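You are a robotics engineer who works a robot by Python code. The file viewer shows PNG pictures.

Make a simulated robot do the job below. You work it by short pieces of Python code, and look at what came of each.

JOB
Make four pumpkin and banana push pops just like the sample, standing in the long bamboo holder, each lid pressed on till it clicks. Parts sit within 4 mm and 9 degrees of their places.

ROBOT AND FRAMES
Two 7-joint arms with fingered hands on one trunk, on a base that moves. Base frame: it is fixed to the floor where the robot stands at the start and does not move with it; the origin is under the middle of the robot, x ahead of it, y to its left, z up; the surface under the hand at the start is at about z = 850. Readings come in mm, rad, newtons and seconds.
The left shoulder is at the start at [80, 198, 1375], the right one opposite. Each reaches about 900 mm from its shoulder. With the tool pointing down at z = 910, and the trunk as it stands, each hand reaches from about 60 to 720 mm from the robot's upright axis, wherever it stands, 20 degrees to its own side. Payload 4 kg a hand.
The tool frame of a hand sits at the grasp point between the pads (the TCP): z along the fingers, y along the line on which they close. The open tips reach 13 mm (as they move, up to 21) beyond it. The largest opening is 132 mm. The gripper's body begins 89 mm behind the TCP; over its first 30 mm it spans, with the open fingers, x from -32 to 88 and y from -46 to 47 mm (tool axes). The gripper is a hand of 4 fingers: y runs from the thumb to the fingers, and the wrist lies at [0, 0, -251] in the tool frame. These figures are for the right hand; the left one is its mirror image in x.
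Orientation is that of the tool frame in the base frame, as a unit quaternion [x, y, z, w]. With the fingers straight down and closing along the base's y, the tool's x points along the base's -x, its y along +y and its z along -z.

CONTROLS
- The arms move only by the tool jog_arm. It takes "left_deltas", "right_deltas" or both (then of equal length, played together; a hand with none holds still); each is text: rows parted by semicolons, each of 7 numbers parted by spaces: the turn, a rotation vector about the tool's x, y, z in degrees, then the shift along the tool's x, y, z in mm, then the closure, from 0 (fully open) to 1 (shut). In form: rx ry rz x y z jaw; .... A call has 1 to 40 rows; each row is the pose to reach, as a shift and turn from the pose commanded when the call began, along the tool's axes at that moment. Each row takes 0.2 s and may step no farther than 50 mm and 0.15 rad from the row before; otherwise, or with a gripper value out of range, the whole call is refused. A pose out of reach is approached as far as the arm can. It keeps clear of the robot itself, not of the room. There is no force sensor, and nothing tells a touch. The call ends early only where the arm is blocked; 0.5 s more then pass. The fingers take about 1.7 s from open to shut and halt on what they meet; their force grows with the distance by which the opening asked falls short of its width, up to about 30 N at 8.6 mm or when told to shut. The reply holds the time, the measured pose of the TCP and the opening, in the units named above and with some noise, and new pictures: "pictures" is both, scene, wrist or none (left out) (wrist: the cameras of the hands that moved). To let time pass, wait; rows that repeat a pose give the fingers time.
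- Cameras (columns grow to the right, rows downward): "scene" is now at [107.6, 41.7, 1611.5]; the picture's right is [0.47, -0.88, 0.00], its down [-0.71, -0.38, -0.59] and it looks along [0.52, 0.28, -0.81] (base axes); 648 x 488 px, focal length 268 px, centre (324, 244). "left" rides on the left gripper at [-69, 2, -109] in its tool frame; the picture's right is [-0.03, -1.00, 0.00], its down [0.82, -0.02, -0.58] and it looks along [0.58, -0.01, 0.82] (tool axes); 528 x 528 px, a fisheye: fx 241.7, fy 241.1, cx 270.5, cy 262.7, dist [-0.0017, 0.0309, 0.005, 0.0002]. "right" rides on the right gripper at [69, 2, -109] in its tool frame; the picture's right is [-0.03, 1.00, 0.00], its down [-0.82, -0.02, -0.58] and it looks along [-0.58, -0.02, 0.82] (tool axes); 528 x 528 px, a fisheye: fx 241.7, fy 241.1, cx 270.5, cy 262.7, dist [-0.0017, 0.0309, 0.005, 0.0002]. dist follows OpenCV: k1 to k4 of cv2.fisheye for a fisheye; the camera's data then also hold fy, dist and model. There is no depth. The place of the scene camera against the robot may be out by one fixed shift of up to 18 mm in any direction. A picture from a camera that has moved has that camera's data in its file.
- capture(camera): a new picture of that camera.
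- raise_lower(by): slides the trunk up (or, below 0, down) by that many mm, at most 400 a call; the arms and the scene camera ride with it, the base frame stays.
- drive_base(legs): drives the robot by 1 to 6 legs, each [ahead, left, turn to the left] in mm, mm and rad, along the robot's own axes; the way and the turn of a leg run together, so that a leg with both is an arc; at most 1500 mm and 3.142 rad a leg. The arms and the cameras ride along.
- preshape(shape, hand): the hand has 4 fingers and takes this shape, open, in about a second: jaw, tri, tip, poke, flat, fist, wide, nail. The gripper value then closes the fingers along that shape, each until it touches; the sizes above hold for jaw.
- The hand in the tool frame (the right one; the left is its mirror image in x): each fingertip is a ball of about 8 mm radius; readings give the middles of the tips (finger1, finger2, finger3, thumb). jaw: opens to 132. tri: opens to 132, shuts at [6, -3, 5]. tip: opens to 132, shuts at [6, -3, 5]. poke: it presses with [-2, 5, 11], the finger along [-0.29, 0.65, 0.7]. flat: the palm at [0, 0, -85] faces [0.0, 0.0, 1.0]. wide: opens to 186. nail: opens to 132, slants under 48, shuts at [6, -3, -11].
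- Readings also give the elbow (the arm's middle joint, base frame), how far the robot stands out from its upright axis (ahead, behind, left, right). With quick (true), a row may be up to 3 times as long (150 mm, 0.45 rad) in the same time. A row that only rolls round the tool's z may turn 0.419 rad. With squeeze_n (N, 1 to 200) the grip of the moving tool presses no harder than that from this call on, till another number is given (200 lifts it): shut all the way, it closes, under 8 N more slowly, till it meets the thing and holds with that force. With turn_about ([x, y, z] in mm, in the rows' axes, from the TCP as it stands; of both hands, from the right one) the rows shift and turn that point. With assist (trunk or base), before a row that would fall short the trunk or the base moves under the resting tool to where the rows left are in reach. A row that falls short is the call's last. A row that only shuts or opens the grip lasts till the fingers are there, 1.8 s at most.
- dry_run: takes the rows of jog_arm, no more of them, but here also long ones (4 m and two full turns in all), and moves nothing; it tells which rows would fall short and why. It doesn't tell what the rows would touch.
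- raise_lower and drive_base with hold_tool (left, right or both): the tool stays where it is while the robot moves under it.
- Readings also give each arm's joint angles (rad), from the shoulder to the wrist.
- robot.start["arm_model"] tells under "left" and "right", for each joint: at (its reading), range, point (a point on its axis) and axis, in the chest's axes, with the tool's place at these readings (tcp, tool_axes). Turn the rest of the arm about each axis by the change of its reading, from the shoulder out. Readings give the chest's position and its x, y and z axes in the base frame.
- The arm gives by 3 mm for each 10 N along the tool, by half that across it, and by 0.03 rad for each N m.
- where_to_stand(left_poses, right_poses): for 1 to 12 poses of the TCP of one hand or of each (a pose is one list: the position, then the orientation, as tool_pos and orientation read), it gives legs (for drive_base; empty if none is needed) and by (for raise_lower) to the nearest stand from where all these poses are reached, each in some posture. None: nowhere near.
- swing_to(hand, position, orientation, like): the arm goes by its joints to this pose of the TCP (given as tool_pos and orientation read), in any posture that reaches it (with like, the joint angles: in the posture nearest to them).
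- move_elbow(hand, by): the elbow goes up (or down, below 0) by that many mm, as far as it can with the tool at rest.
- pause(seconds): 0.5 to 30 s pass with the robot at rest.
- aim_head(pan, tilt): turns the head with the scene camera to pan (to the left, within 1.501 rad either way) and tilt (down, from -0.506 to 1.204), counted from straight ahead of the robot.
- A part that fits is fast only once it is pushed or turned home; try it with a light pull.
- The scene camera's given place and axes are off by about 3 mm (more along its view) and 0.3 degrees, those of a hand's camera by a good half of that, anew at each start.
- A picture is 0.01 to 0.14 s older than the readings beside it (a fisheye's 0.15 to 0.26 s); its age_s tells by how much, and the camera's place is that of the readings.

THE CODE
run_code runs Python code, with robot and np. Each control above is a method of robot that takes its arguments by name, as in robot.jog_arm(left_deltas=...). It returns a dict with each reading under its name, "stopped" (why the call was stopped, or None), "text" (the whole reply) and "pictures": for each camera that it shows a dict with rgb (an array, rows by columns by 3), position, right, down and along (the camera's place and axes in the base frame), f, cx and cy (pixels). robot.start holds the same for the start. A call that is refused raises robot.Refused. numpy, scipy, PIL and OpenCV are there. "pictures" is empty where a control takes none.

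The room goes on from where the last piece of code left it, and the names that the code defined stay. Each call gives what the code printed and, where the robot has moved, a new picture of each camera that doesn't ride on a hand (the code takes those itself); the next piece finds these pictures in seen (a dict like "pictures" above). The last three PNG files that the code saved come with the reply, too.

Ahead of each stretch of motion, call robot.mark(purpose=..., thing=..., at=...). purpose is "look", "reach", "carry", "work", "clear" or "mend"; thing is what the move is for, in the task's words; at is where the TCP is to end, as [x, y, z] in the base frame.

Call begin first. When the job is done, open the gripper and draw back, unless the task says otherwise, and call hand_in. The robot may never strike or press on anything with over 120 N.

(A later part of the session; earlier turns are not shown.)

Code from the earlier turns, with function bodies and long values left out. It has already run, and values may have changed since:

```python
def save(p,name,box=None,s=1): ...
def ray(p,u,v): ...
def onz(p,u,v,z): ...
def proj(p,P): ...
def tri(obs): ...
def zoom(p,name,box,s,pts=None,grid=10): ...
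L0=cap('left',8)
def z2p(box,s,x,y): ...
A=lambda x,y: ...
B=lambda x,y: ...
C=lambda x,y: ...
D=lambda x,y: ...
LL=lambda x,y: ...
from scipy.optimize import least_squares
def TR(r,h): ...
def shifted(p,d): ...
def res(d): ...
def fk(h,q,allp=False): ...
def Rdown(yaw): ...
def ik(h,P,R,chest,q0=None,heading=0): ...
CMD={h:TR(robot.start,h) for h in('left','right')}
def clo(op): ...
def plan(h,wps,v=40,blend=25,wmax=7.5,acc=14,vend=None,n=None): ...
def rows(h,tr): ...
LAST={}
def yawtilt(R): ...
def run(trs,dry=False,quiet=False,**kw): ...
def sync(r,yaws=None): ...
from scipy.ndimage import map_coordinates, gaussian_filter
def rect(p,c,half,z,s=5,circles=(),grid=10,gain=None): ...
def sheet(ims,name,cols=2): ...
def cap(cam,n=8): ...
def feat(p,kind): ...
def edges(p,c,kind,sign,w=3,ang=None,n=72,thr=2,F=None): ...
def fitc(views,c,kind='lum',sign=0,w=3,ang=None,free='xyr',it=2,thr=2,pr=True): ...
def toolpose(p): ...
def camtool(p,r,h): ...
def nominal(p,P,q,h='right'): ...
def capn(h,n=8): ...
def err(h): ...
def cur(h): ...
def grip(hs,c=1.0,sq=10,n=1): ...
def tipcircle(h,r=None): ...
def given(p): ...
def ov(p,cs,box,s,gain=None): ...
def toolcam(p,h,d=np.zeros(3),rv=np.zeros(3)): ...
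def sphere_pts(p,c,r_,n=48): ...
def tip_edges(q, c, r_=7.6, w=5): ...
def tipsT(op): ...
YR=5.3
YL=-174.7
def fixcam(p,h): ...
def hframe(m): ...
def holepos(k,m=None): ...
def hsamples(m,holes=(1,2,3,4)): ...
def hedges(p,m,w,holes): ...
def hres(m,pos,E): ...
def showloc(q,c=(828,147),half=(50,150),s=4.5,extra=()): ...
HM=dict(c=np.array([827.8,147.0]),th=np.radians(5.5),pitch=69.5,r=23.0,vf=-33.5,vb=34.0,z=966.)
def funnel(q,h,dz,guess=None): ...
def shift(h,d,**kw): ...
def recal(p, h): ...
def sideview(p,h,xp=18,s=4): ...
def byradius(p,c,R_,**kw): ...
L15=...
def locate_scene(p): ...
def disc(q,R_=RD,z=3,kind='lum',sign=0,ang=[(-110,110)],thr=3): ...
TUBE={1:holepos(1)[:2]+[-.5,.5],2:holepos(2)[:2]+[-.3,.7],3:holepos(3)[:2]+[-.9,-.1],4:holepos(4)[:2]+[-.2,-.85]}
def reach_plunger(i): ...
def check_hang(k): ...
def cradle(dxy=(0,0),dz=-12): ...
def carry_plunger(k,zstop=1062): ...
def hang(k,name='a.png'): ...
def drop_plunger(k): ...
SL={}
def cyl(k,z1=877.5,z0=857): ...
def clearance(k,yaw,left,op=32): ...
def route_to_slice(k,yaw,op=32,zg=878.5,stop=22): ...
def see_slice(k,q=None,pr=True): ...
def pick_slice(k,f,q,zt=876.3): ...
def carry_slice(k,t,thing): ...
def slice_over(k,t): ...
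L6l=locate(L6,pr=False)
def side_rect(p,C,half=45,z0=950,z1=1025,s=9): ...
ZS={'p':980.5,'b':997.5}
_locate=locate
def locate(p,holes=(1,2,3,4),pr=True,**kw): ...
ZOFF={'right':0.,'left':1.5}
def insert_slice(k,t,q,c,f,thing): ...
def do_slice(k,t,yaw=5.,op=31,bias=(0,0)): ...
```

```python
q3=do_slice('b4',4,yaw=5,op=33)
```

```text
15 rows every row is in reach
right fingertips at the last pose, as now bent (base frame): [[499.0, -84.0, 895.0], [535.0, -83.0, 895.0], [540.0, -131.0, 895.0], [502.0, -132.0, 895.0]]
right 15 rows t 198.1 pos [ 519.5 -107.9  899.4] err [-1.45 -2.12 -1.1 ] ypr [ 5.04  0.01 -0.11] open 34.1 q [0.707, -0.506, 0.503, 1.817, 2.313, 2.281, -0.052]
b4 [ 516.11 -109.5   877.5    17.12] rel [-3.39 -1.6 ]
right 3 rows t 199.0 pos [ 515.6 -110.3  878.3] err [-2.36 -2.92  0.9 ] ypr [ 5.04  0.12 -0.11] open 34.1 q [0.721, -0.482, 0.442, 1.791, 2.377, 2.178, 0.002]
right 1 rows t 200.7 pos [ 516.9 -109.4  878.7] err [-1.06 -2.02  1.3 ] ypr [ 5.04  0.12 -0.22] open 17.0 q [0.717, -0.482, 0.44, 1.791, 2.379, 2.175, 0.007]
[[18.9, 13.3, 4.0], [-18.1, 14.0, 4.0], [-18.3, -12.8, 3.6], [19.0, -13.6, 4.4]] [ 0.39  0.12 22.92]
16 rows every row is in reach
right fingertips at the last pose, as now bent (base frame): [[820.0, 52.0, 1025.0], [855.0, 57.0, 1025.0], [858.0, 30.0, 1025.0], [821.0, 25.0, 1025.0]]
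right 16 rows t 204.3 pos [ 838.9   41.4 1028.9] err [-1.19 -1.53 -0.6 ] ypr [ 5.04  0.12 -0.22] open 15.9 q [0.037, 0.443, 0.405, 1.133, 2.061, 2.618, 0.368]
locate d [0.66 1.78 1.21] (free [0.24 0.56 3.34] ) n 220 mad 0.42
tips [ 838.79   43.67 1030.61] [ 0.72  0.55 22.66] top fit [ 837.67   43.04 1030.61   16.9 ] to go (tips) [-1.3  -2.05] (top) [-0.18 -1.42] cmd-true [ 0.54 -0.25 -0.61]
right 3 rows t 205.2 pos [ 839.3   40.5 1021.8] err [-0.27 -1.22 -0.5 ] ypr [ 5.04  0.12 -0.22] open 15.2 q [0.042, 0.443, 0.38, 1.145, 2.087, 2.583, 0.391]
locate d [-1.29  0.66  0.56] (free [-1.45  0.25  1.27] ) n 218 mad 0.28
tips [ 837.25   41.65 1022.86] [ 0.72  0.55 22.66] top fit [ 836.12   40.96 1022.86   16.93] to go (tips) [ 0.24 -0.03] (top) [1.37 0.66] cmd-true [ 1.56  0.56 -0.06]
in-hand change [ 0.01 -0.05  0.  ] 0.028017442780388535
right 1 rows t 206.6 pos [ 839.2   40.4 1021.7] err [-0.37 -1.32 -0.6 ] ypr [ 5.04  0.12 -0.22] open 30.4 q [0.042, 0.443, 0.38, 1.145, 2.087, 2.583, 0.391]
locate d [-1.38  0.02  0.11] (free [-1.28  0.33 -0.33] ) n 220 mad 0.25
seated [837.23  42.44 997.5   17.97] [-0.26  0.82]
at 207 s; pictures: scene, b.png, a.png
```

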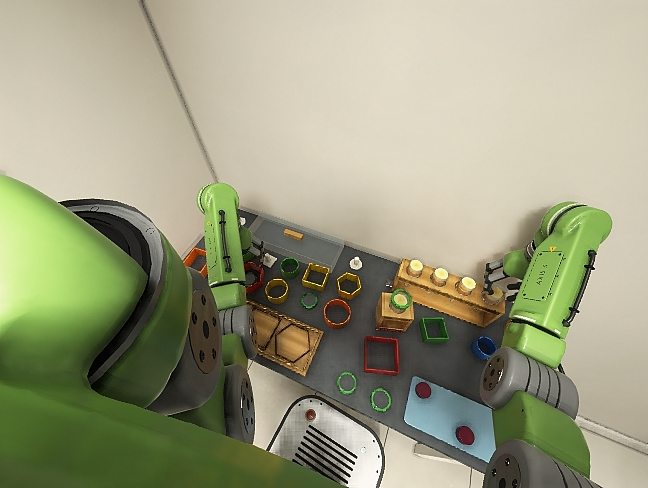

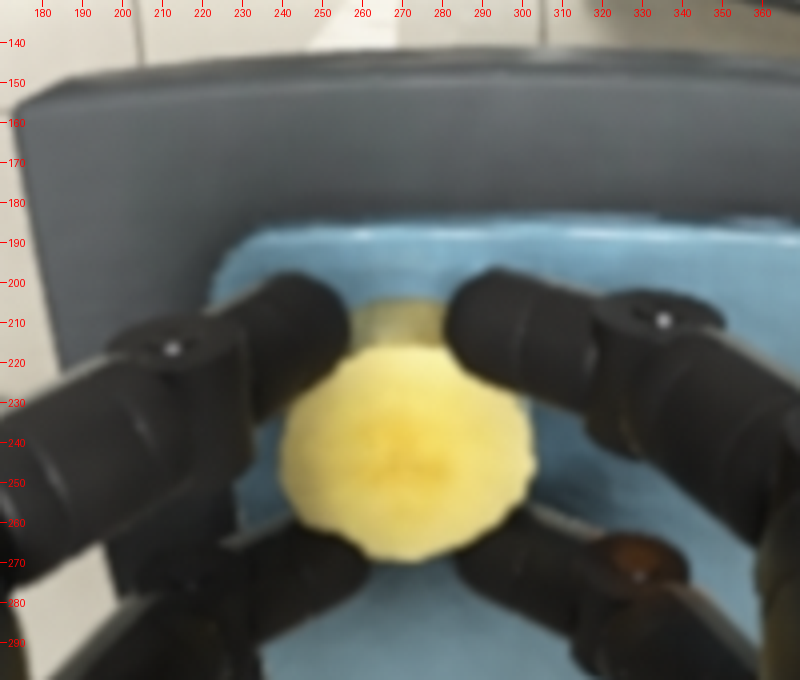

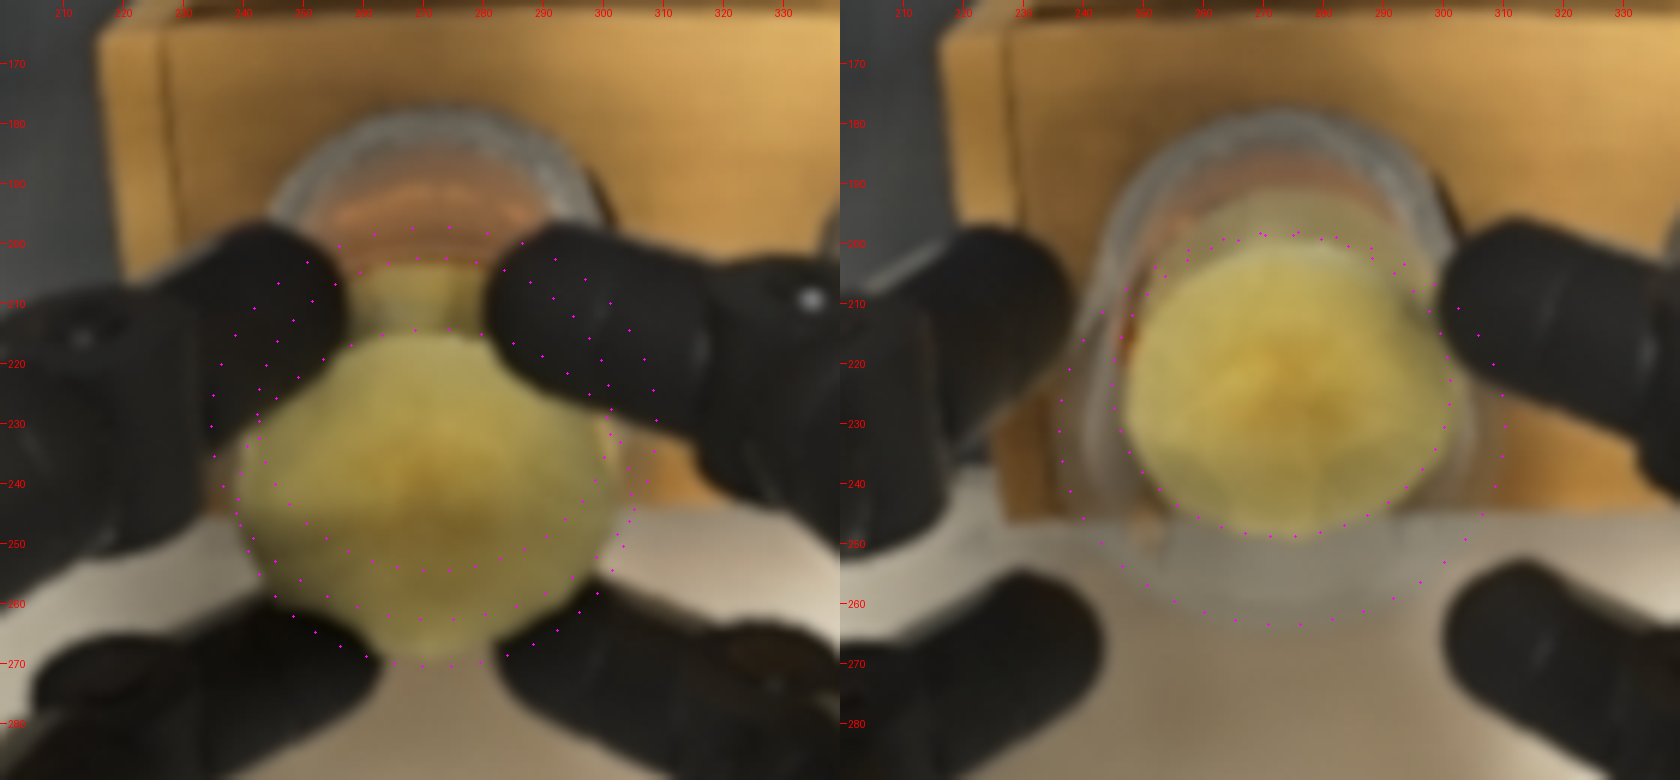

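```python
L0c=recal(L0,'left')
sheet([rect(L0c,(477,296),38,863,8),rect(L0c,(483,203),38,863,8),rect(L6l,(693.9,256.5),38,1012,8),rect(L15,(634,505),38,863,8),rect(L6l,(634,505),38,863,8),rect(L15,(601,712),38,863,8,gain=(10,150))],'a.png',3)
```

```text
at 207 s; pictures: a.png
```

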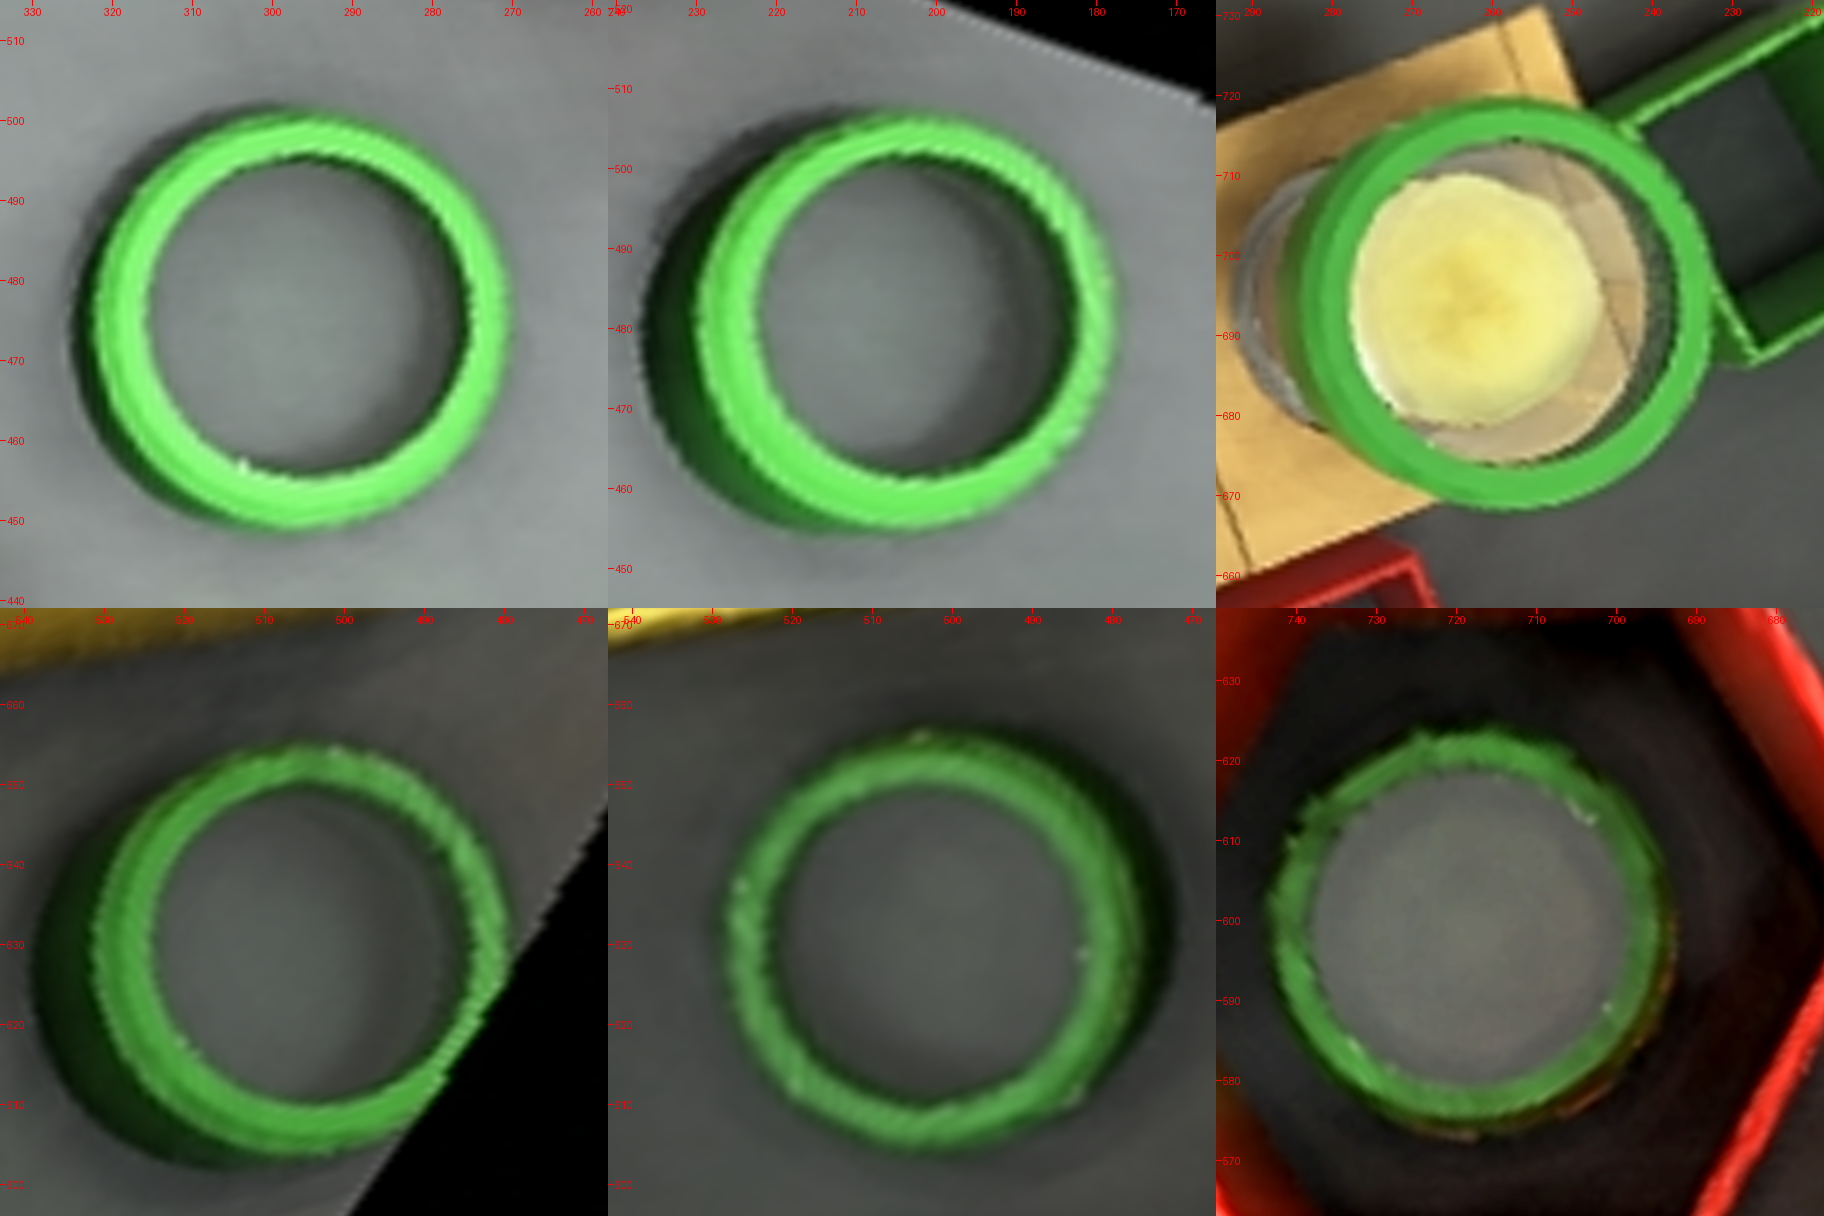

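```python
_hedges=hedges
def hedges(p,m,w,holes):
    out=[e for e in _hedges(p,m,w,()) ]
    a=p['rgb'].astype(np.float32); s=np.arange(-w-2,w+2.01,.1)
    for k in holes:
        C=holepos(k,m); a0=np.arctan2(*(p['position']-C)[1::-1])
        for t in a0+np.radians(np.arange(-78,79,4)):
            n=np.array([np.cos(t),np.sin(t),0]); uv=proj(p,C+(m['r']+s)[:,None]*n)
            if uv.min()<3 or uv.max()>524 or np.hypot(*(uv[0]-264))>290: continue
            col=np.stack([map_coordinates(a[...,j],[uv[:,1],uv[:,0]],order=1) for j in range(3)],1)
            ins=col[-12:].mean(0)
            if not(ins[0]>70 and ins[0]-ins[2]>35): continue
            if col[:,0].min()<50 and (col[:,0]-col[:,2])[np.argmin(col[:,0])]<12: continue
            px=np.linalg.norm(uv[-1]-uv[0])/(s[-1]-s[0]); f=col[:,0]-col[:,2]
            g=np.gradient(gaussian_filter(f,max(5/px,1),mode='nearest'))*10/px/(ins[0]-ins[2]); g[:20]=0;g[-20:]=0
            pk=[i for i in range(21,len(s)-21) if g[i]>=g[i-1] and g[i]>g[i+1] and g[i]>max(.08,.5*g.max())]
            if pk: out.append((k,uv[pk[-1]]))
    return out
qq=locate(capn('right')); showloc(qq).save('b.png')
LID={1:np.array([475.,296.]),2:np.array([481.,203.]),3:np.array([631.,504.]),4:np.array([598.7,718.5])}
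ZL=863.5; RW=20.3; RO=25.7
robot.mark(purpose='reach',thing='lid',at=[481,203,864])
c=CMD['right'][0]; P=np.r_[LID[2]+[1.6,1.6],890]
tr=plan('right',[(c+[0,0,13],),((735,75,1032),None,clo(50)),(P+[25,-10,45],),(P+[0,0,14],),(P,)],v=[25,40,40,25,15],blend=[8,50,25,7])
d=run({'right':tr},dry=True)
if 'every row' in d['text']:
    run({'right':tr}); q=capn('right')
    w=fitc([q],(*LID[2],ZL,RW),'green',1,w=3); o_=fitc([q],(*LID[2],ZL-2,RO),'green',-1,w=3,ang=[(-90,90)]); print(w[:2]-q['tcp'][:2])
    sheet([ov(q,[w,(*w[:2],850,RO)],(190,150,350,290),6),zoom(q,None,(0,0,528,528),1.6,grid=0)],'a.png',2)
```

```text
locate d [-1.48  0.06  0.13] (free [-1.38  0.24 -0.26] ) n 259 mad 0.17
15 rows every row is in reach
right fingertips at the last pose, as now bent (base frame): [[461.0, 224.0, 885.0], [497.0, 228.0, 885.0], [501.0, 181.0, 884.0], [464.0, 177.0, 884.0]]
right 15 rows t 210.0 pos [481.1 203.6 890.3] err [-1.5 -1.   0.3] ypr [ 5.04  0.12 -0.22] open 48.8 q [-0.733, -0.67, 0.529, 1.868, 2.395, 2.147, 1.475]
fit [481.79 202.72 863.5   20.03] n 72 mad 0.05
fit [482.05 202.62 861.5   25.38] n 37 mad 0.12
[ 0.69 -0.88]
at 210 s; pictures: scene, b.png, a.png
```

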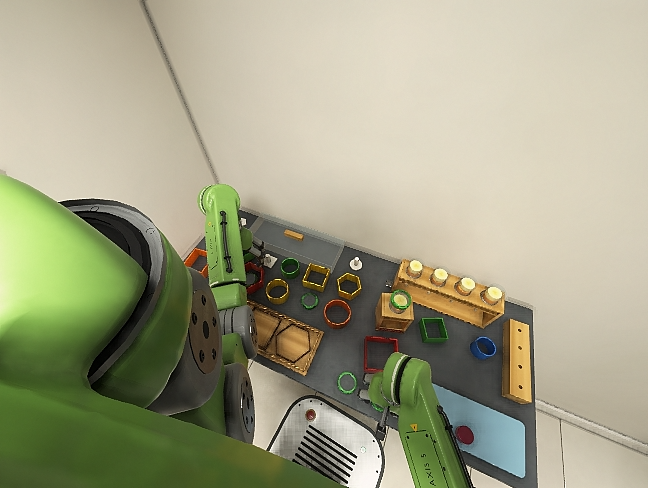

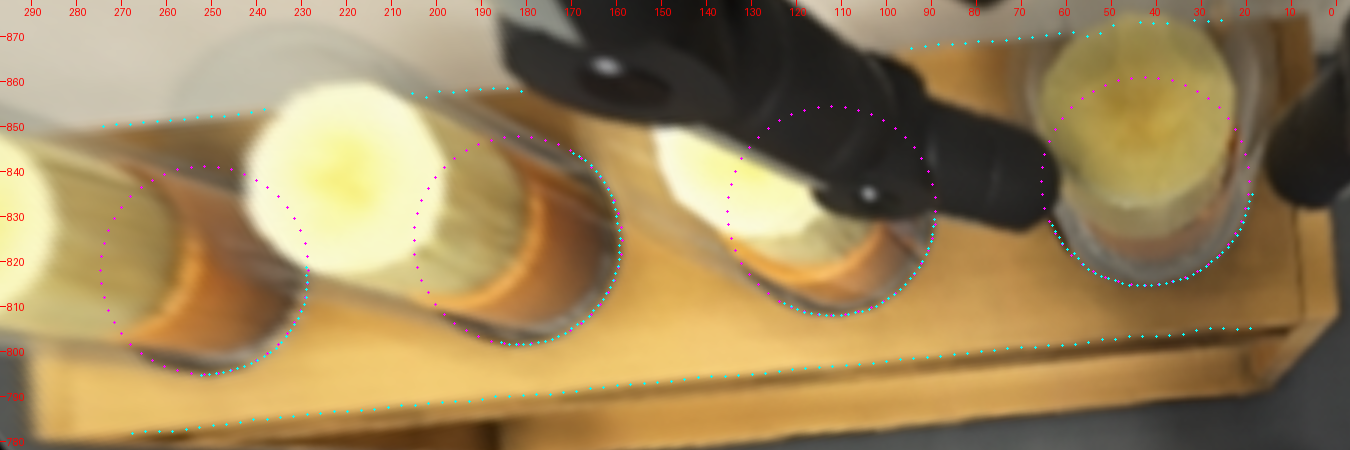

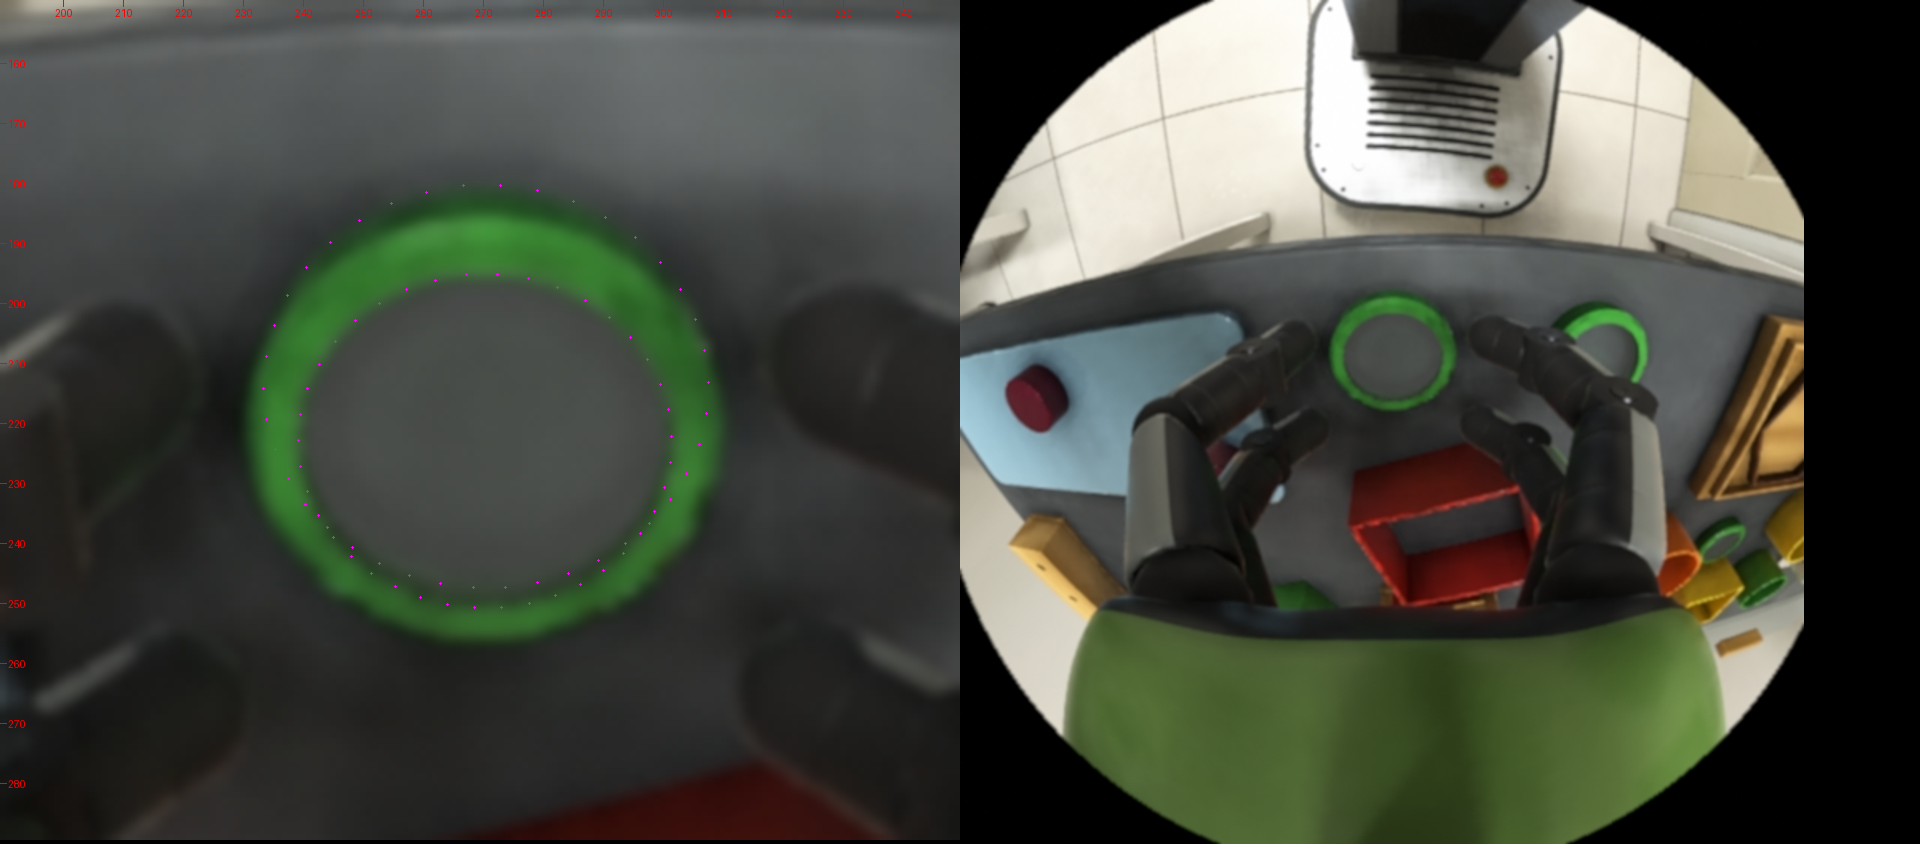

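```python
c=CMD['right'][0]; d=np.r_[w[:2]-q['tcp'][:2]+[.3,0],863.5-c[2]]
run({'right':plan('right',[(c+[d[0],d[1],-5],),(c+d,)],v=10,blend=3,acc=8)})
q=capn('right'); w=fitc([q],(*w[:2],ZL,RW),'green',1,w=3); print(w[:3]-q['tcp'],byradius(q,(*w[:3],20.1),20.1,kind='green',sign=1,w=2)-q['tcp'])
run({'right':[(CMD['right'][0],CMD['right'][1],clo(20))]},squeeze_n=15)
print(LAST['right_fingertips'],tipcircle('right')[0])
g=capn('right'); w=fitc([g],(*w[:2],ZL,RW),'green',1,w=3); print(w[:3]-g['tcp'])
sheet([zoom(q,None,(190,160,350,300),5),zoom(g,None,(190,160,350,300),5)],'a.png',2)
```

```text
right 4 rows t 211.3 pos [481.9 202.4 864.8] err [-1.69 -1.32  1.3 ] ypr [ 5.04 -0.1  -0.23] open 49.1 q [-0.728, -0.635, 0.464, 1.827, 2.457, 2.035, 1.532]
fit [482.58 202.64 863.5   20.33] n 72 mad 0.02
[ 0.68  0.24 -1.3 ] [-0.09  0.2  -0.03]
right 1 rows t 212.4 pos [481.4 202.6 863.2] err [-2.19 -1.12 -0.3 ] ypr [ 5.04  0.01 -0.11] open 34.2 q [-0.726, -0.635, 0.463, 1.827, 2.461, 2.033, 1.531]
[[18.1, 24.1, 4.8], [-18.2, 25.4, 5.3], [-18.1, -24.4, 4.6], [18.9, -22.9, 4.8]] [-0.75  0.41 30.38]
fit [481.35 202.7  863.5   20.21] n 72 mad 0.10
[-0.05  0.1   0.3 ]
at 212 s; pictures: scene, a.png
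```

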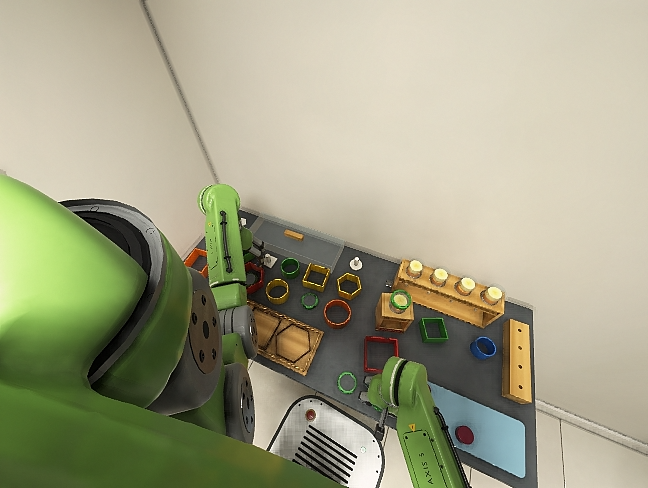

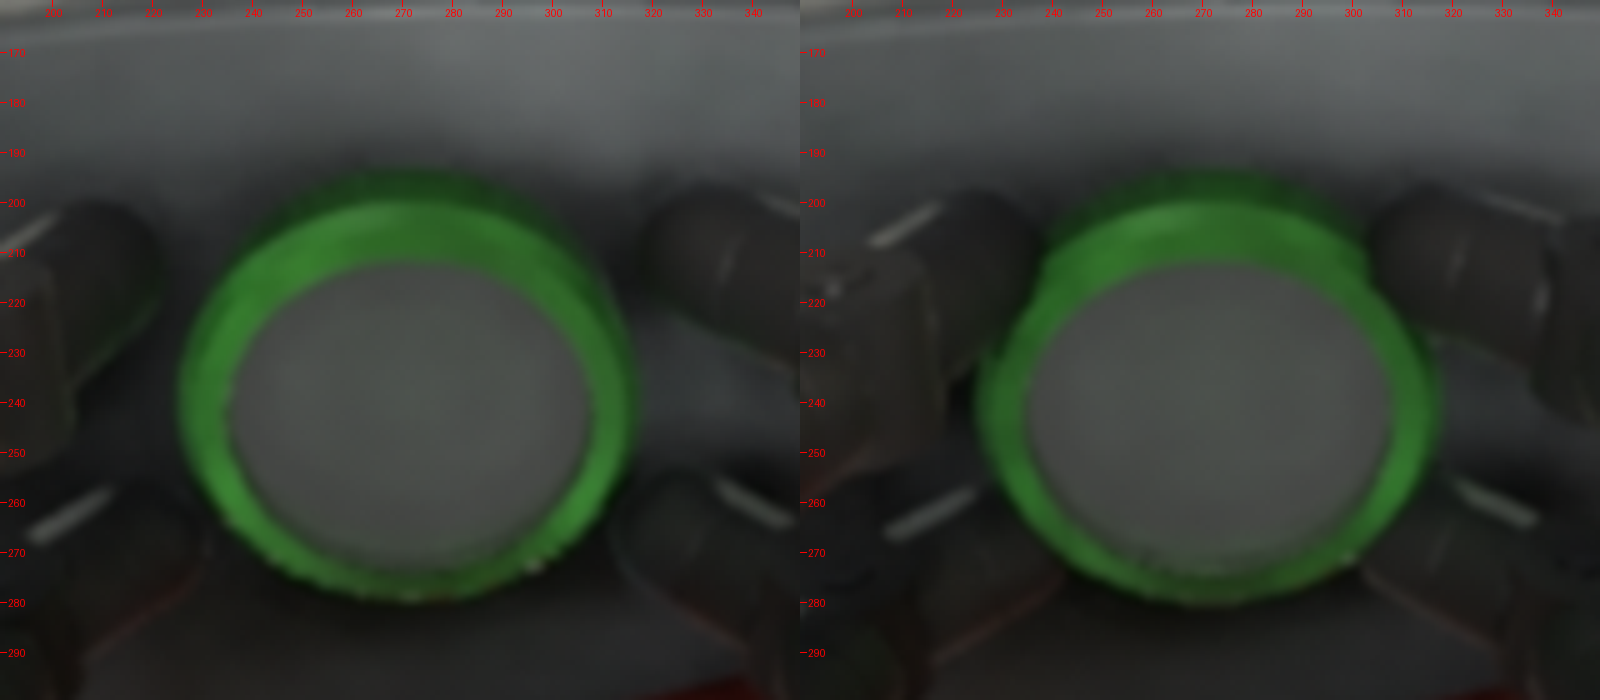

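```python
YAW={'right':YR,'left':YL}; FF={'right':np.array([1.7,1.2,0]),'left':np.array([2.2,2.0,-1.8])}
def lid_in_hand(q,z=0.):
    h=q['cam']; tc=tipcircle(h)[0]; c=q['tcp']+q['R']@np.array([tc[0],tc[1],z])
    w=fitc([q],(*c,20.25),'green',1,w=2.5,pr=False); return c,w
def lid_over(h,t):
    q=locate(capn(h)); c,w=lid_in_hand(q)
    print('tips',c,'window',w,'to go (tips)',TUBE[t]-c[:2],'(window)',TUBE[t]-w[:2],'cmd-true',CMD[h][0]-q['tcp'])
    im=ov(q,[w,(*w[:2],w[2]-13.5,25.4),(*TUBE[t],1008.8,22.1)],(195,155,345,295),6)
    return q,c,w,im
def carry_lid(t):
    c=CMD['right'][0]; tc=tipcircle('right')[0]
    T=np.r_[TUBE[t],1027.5]-Rdown(YR)@np.array([tc[0]*.5,tc[1]*.5,0])+FF['right']
    robot.mark(purpose='carry',thing='lid onto its push pop',at=[T[0],T[1],1013])
    tr=plan('right',[(c+[0,0,62],),((725,min(T[1],112)*.8+c[1]*.1,1040),Rdown(YR)),(T+[0,0,13],),(T,)],v=[20,40,35,10],blend=[20,50,9])
    d=run({'right':tr},dry=True)
    if 'every row' not in d['text']: raise RuntimeError
    run({'right':tr})
carry_lid(4); q,c,w,im=lid_over('right',4); sheet([im,showloc(q,s=3.5)],'a.png',1)
```

```text
18 rows every row is in reach
right fingertips at the last pose, as now bent (base frame): [[817.0, 63.0, 1022.0], [853.0, 67.0, 1022.0], [858.0, 19.0, 1022.0], [821.0, 16.0, 1022.0]]
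right 18 rows t 216.5 pos [ 838.5   41.2 1026.8] err [-0.34 -1.38 -0.7 ] ypr [ 5.04  0.12 -0.22] open 34.2 q [0.038, 0.318, 0.698, 0.881, 2.201, 2.436, 0.51]
locate d [-1.2   0.91  0.64] (free [-1.37  0.69  1.33] ) n 246 mad 0.15
tips [ 838.18   42.48 1027.44] window [ 837.2    42.43 1027.44   20.27] to go (tips) [-0.69 -0.86] (window) [ 0.29 -0.82] cmd-true [1.54 0.46 0.06]
at 216 s; pictures: scene, a.png
```

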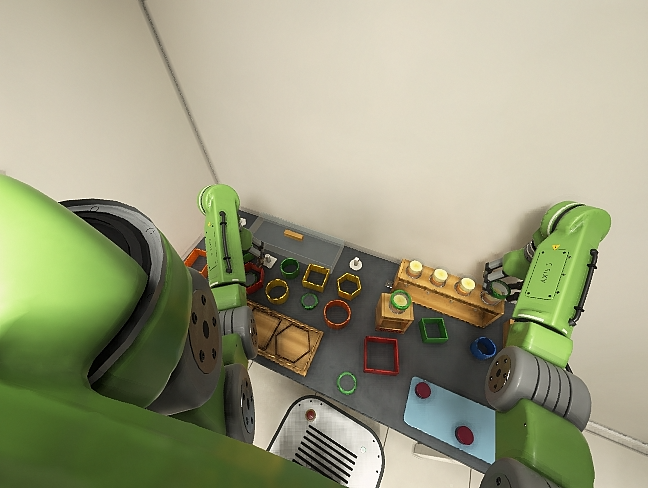

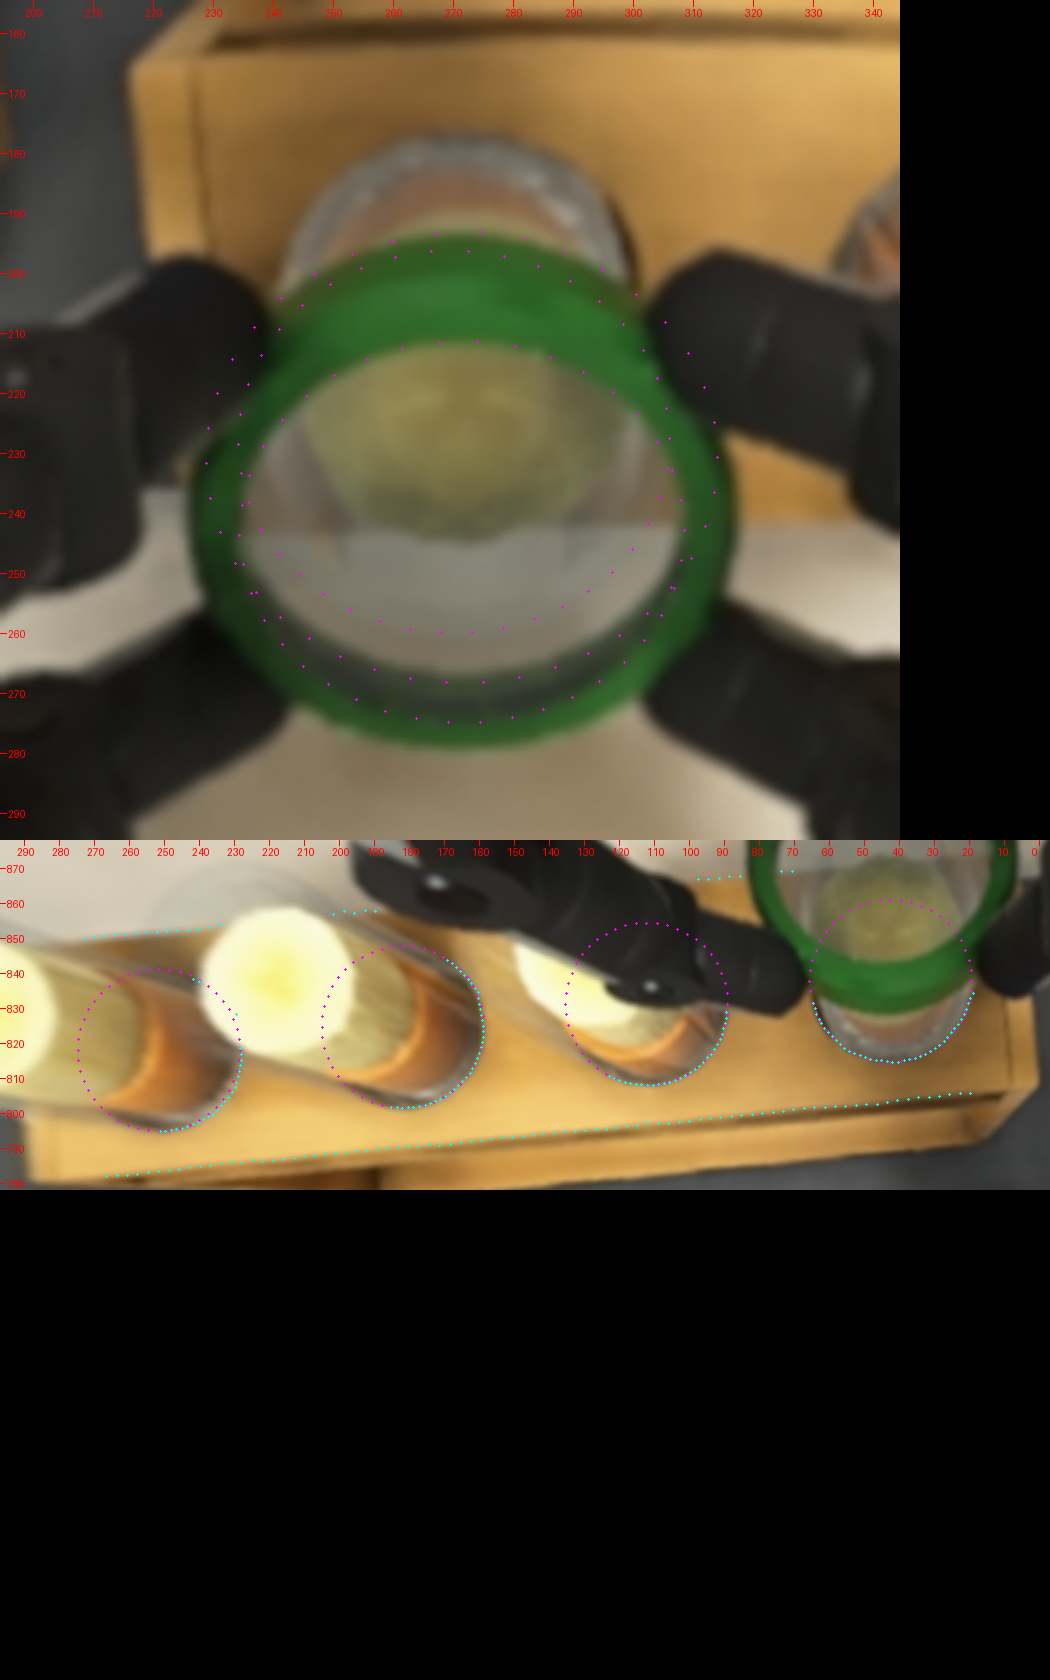

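```python
c=CMD['right'][0]; d=np.array([-.1,-.7,0])
run({'right':plan('right',[(c+d+[0,0,-1.5],),(np.r_[(c+d)[:2],1012.5],)],v=4,blend=0,acc=4)})
q2,c2,w2,im=lid_over('right',4); print(LAST['right_fingertips'])
sheet([im],'a.png',1)
```

```text
right 5 rows t 218.0 pos [ 837.9   40.3 1013. ] err [-0.84 -1.58  0.5 ] ypr [ 5.04 -0.1  -0.23] open 34.1 q [0.04, 0.321, 0.654, 0.899, 2.239, 2.384, 0.545]
locate d [-0.39  1.09  0.12] (free [-0.64  0.69  0.99] ) n 242 mad 0.18
tips [ 838.45   41.79 1013.12] window [ 837.71   41.67 1013.12   20.36] to go (tips) [-0.96 -0.17] (window) [-0.22 -0.05] cmd-true [ 1.23  0.49 -0.62]
[[18.3, 23.4, 4.2], [-18.2, 25.4, 5.3], [-18.1, -24.4, 4.6], [17.6, -23.8, 4.6]]
at 218 s; pictures: scene, a.png
```

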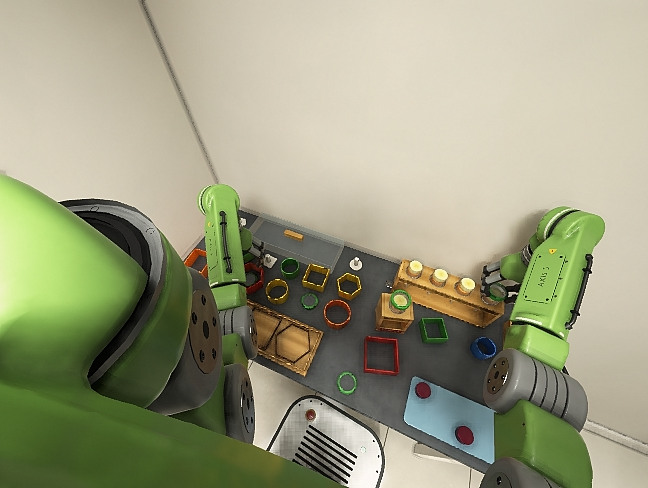

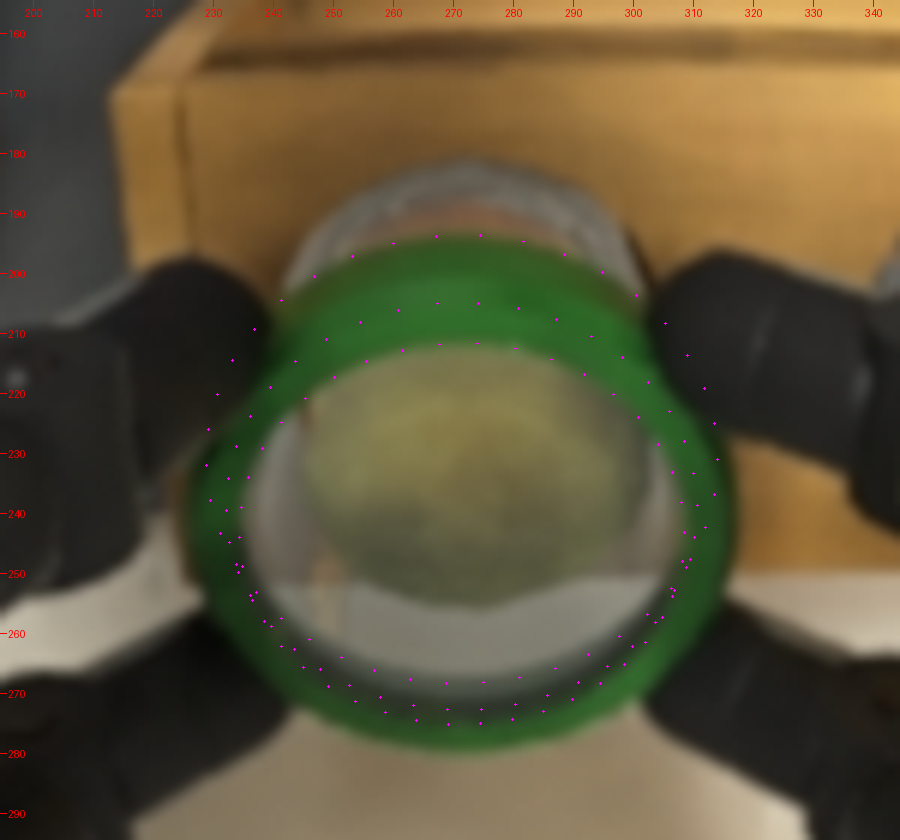

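```python
robot.mark(purpose='work',thing='lid, pressed on till it clicks',at=[837.5,41.6,1011])
c,Rr=CMD['right']
run({'right':[(c+[0,0,-dz],Rr,clo(15)) for dz in(0,2,4,6,8,9,9)]},squeeze_n=28)
def lid_height(h,t,name=None):
    q=_locate(capn(h),pr=False); c,w=lid_in_hand(q); X=byradius(q,w,20.25,kind='green',sign=1,w=2)
    print('free d',q['d'],'tcp',q['tcp'],'window',w,'lid top by size',X,'rel tcp',X-q['tcp'],'tips',LAST[h+'_fingertips'])
    return q,ov(q,[w],(195,155,345,295),6)
q3,im=lid_height('right',4); S=cap('scene',6)
sheet([im,zoom(S,None,(450,250,530,320),11)],'a.png',2)
```

```text
right 7 rows t 219.9 pos [ 837.6   39.7 1010.9] err [-1.14 -2.18  7.4 ] ypr [ 4.93 -0.44 -0.48] open 34.3 q [0.04, 0.33, 0.635, 0.901, 2.253, 2.363, 0.56]
free d [0.16 1.13 0.06] tcp [ 837.76   40.83 1010.96] window [ 839.49   41.53 1010.96   20.85] lid top by size [ 837.46   41.42 1014.16] rel tcp [-0.3   0.59  3.21] tips [[18.6, 23.2, 2.7], [-18.7, 23.4, 3.8], [-18.2, -24.3, 3.5], [18.6, -23.1, 3.9]]
at 220 s; pictures: scene, a.png
```

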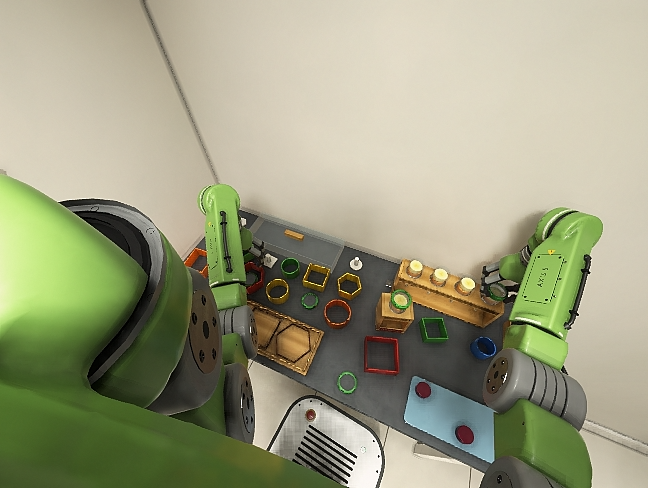

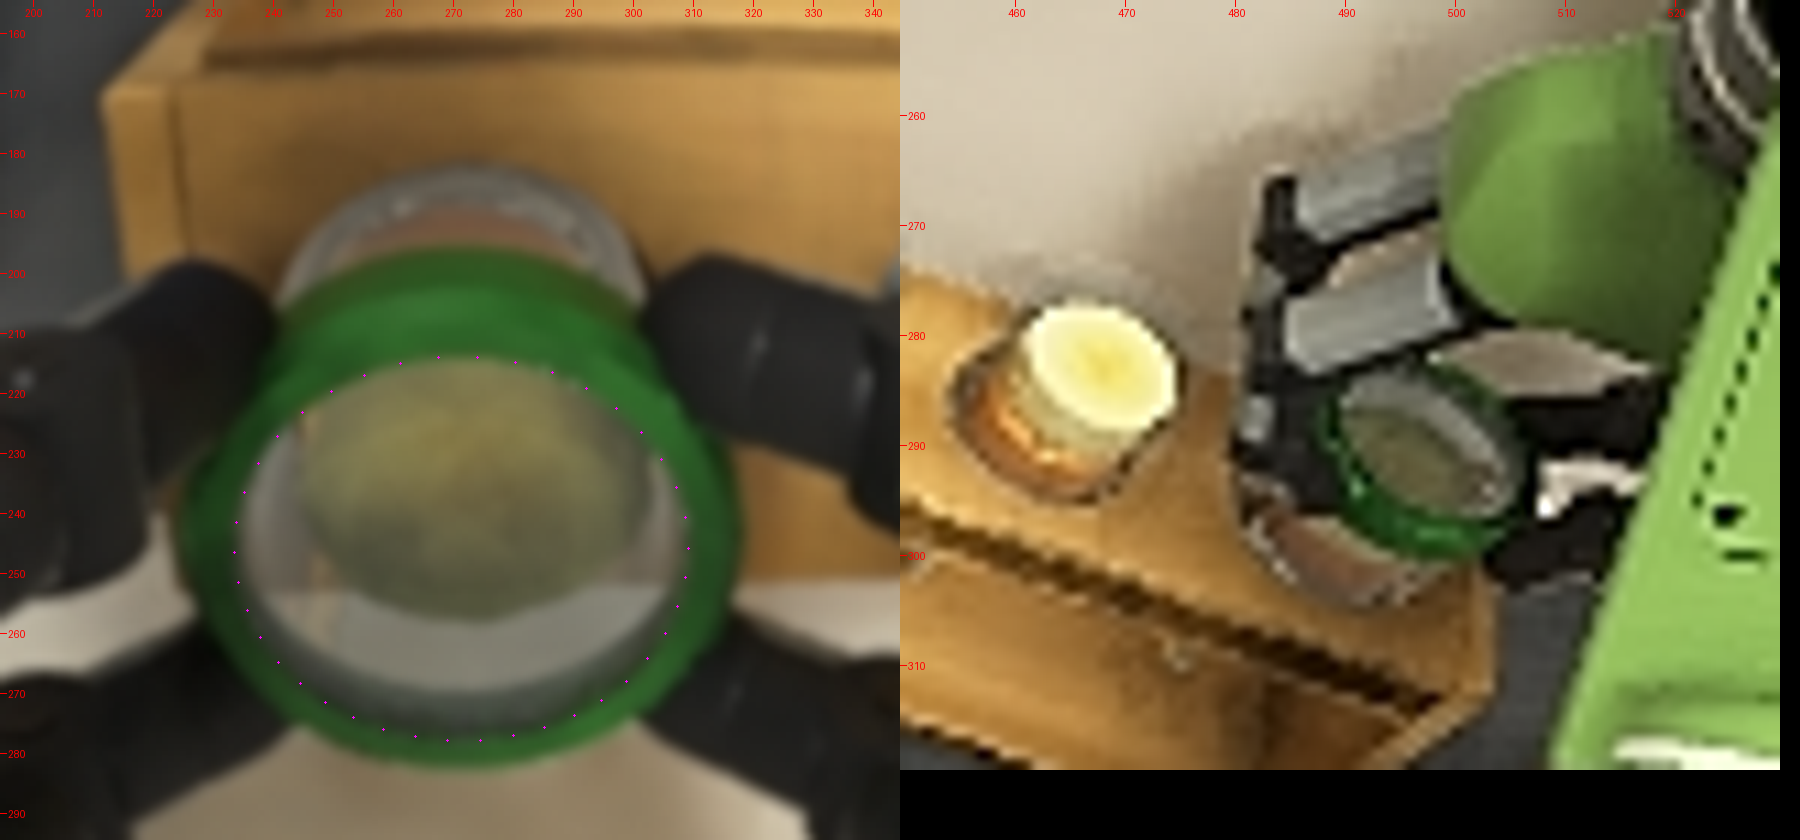

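```python
robot.mark(purpose='work',thing='lid, checked with a light pull',at=[837.5,41.6,1018])
c,Rr=CMD['right']
run({'right':plan('right',[(np.r_[c[:2],1019],)],v=5,acc=4)})
q4,im=lid_height('right',4); S=cap('scene',6)
sheet([im,zoom(S,None,(450,250,530,320),11)],'a.png',2)
```

```text
right 5 rows t 222.1 pos [ 837.    39.9 1018.5] err [-1.74 -1.98 -0.5 ] ypr [ 4.93  0.   -0.11] open 34.6 q [0.042, 0.316, 0.674, 0.897, 2.224, 2.409, 0.525]
free d [0.06 0.93 0.39] tcp [ 837.06   40.83 1018.89] window [ 839.3    41.13 1018.89   20.79] lid top by size [ 837.46   41.   1021.83] rel tcp [0.4  0.17 2.94] tips [[17.1, 23.4, 3.6], [-18.7, 23.4, 3.8], [-18.2, -24.3, 3.5], [18.5, -21.7, 4.4]]
at 222 s; pictures: scene, a.png
```

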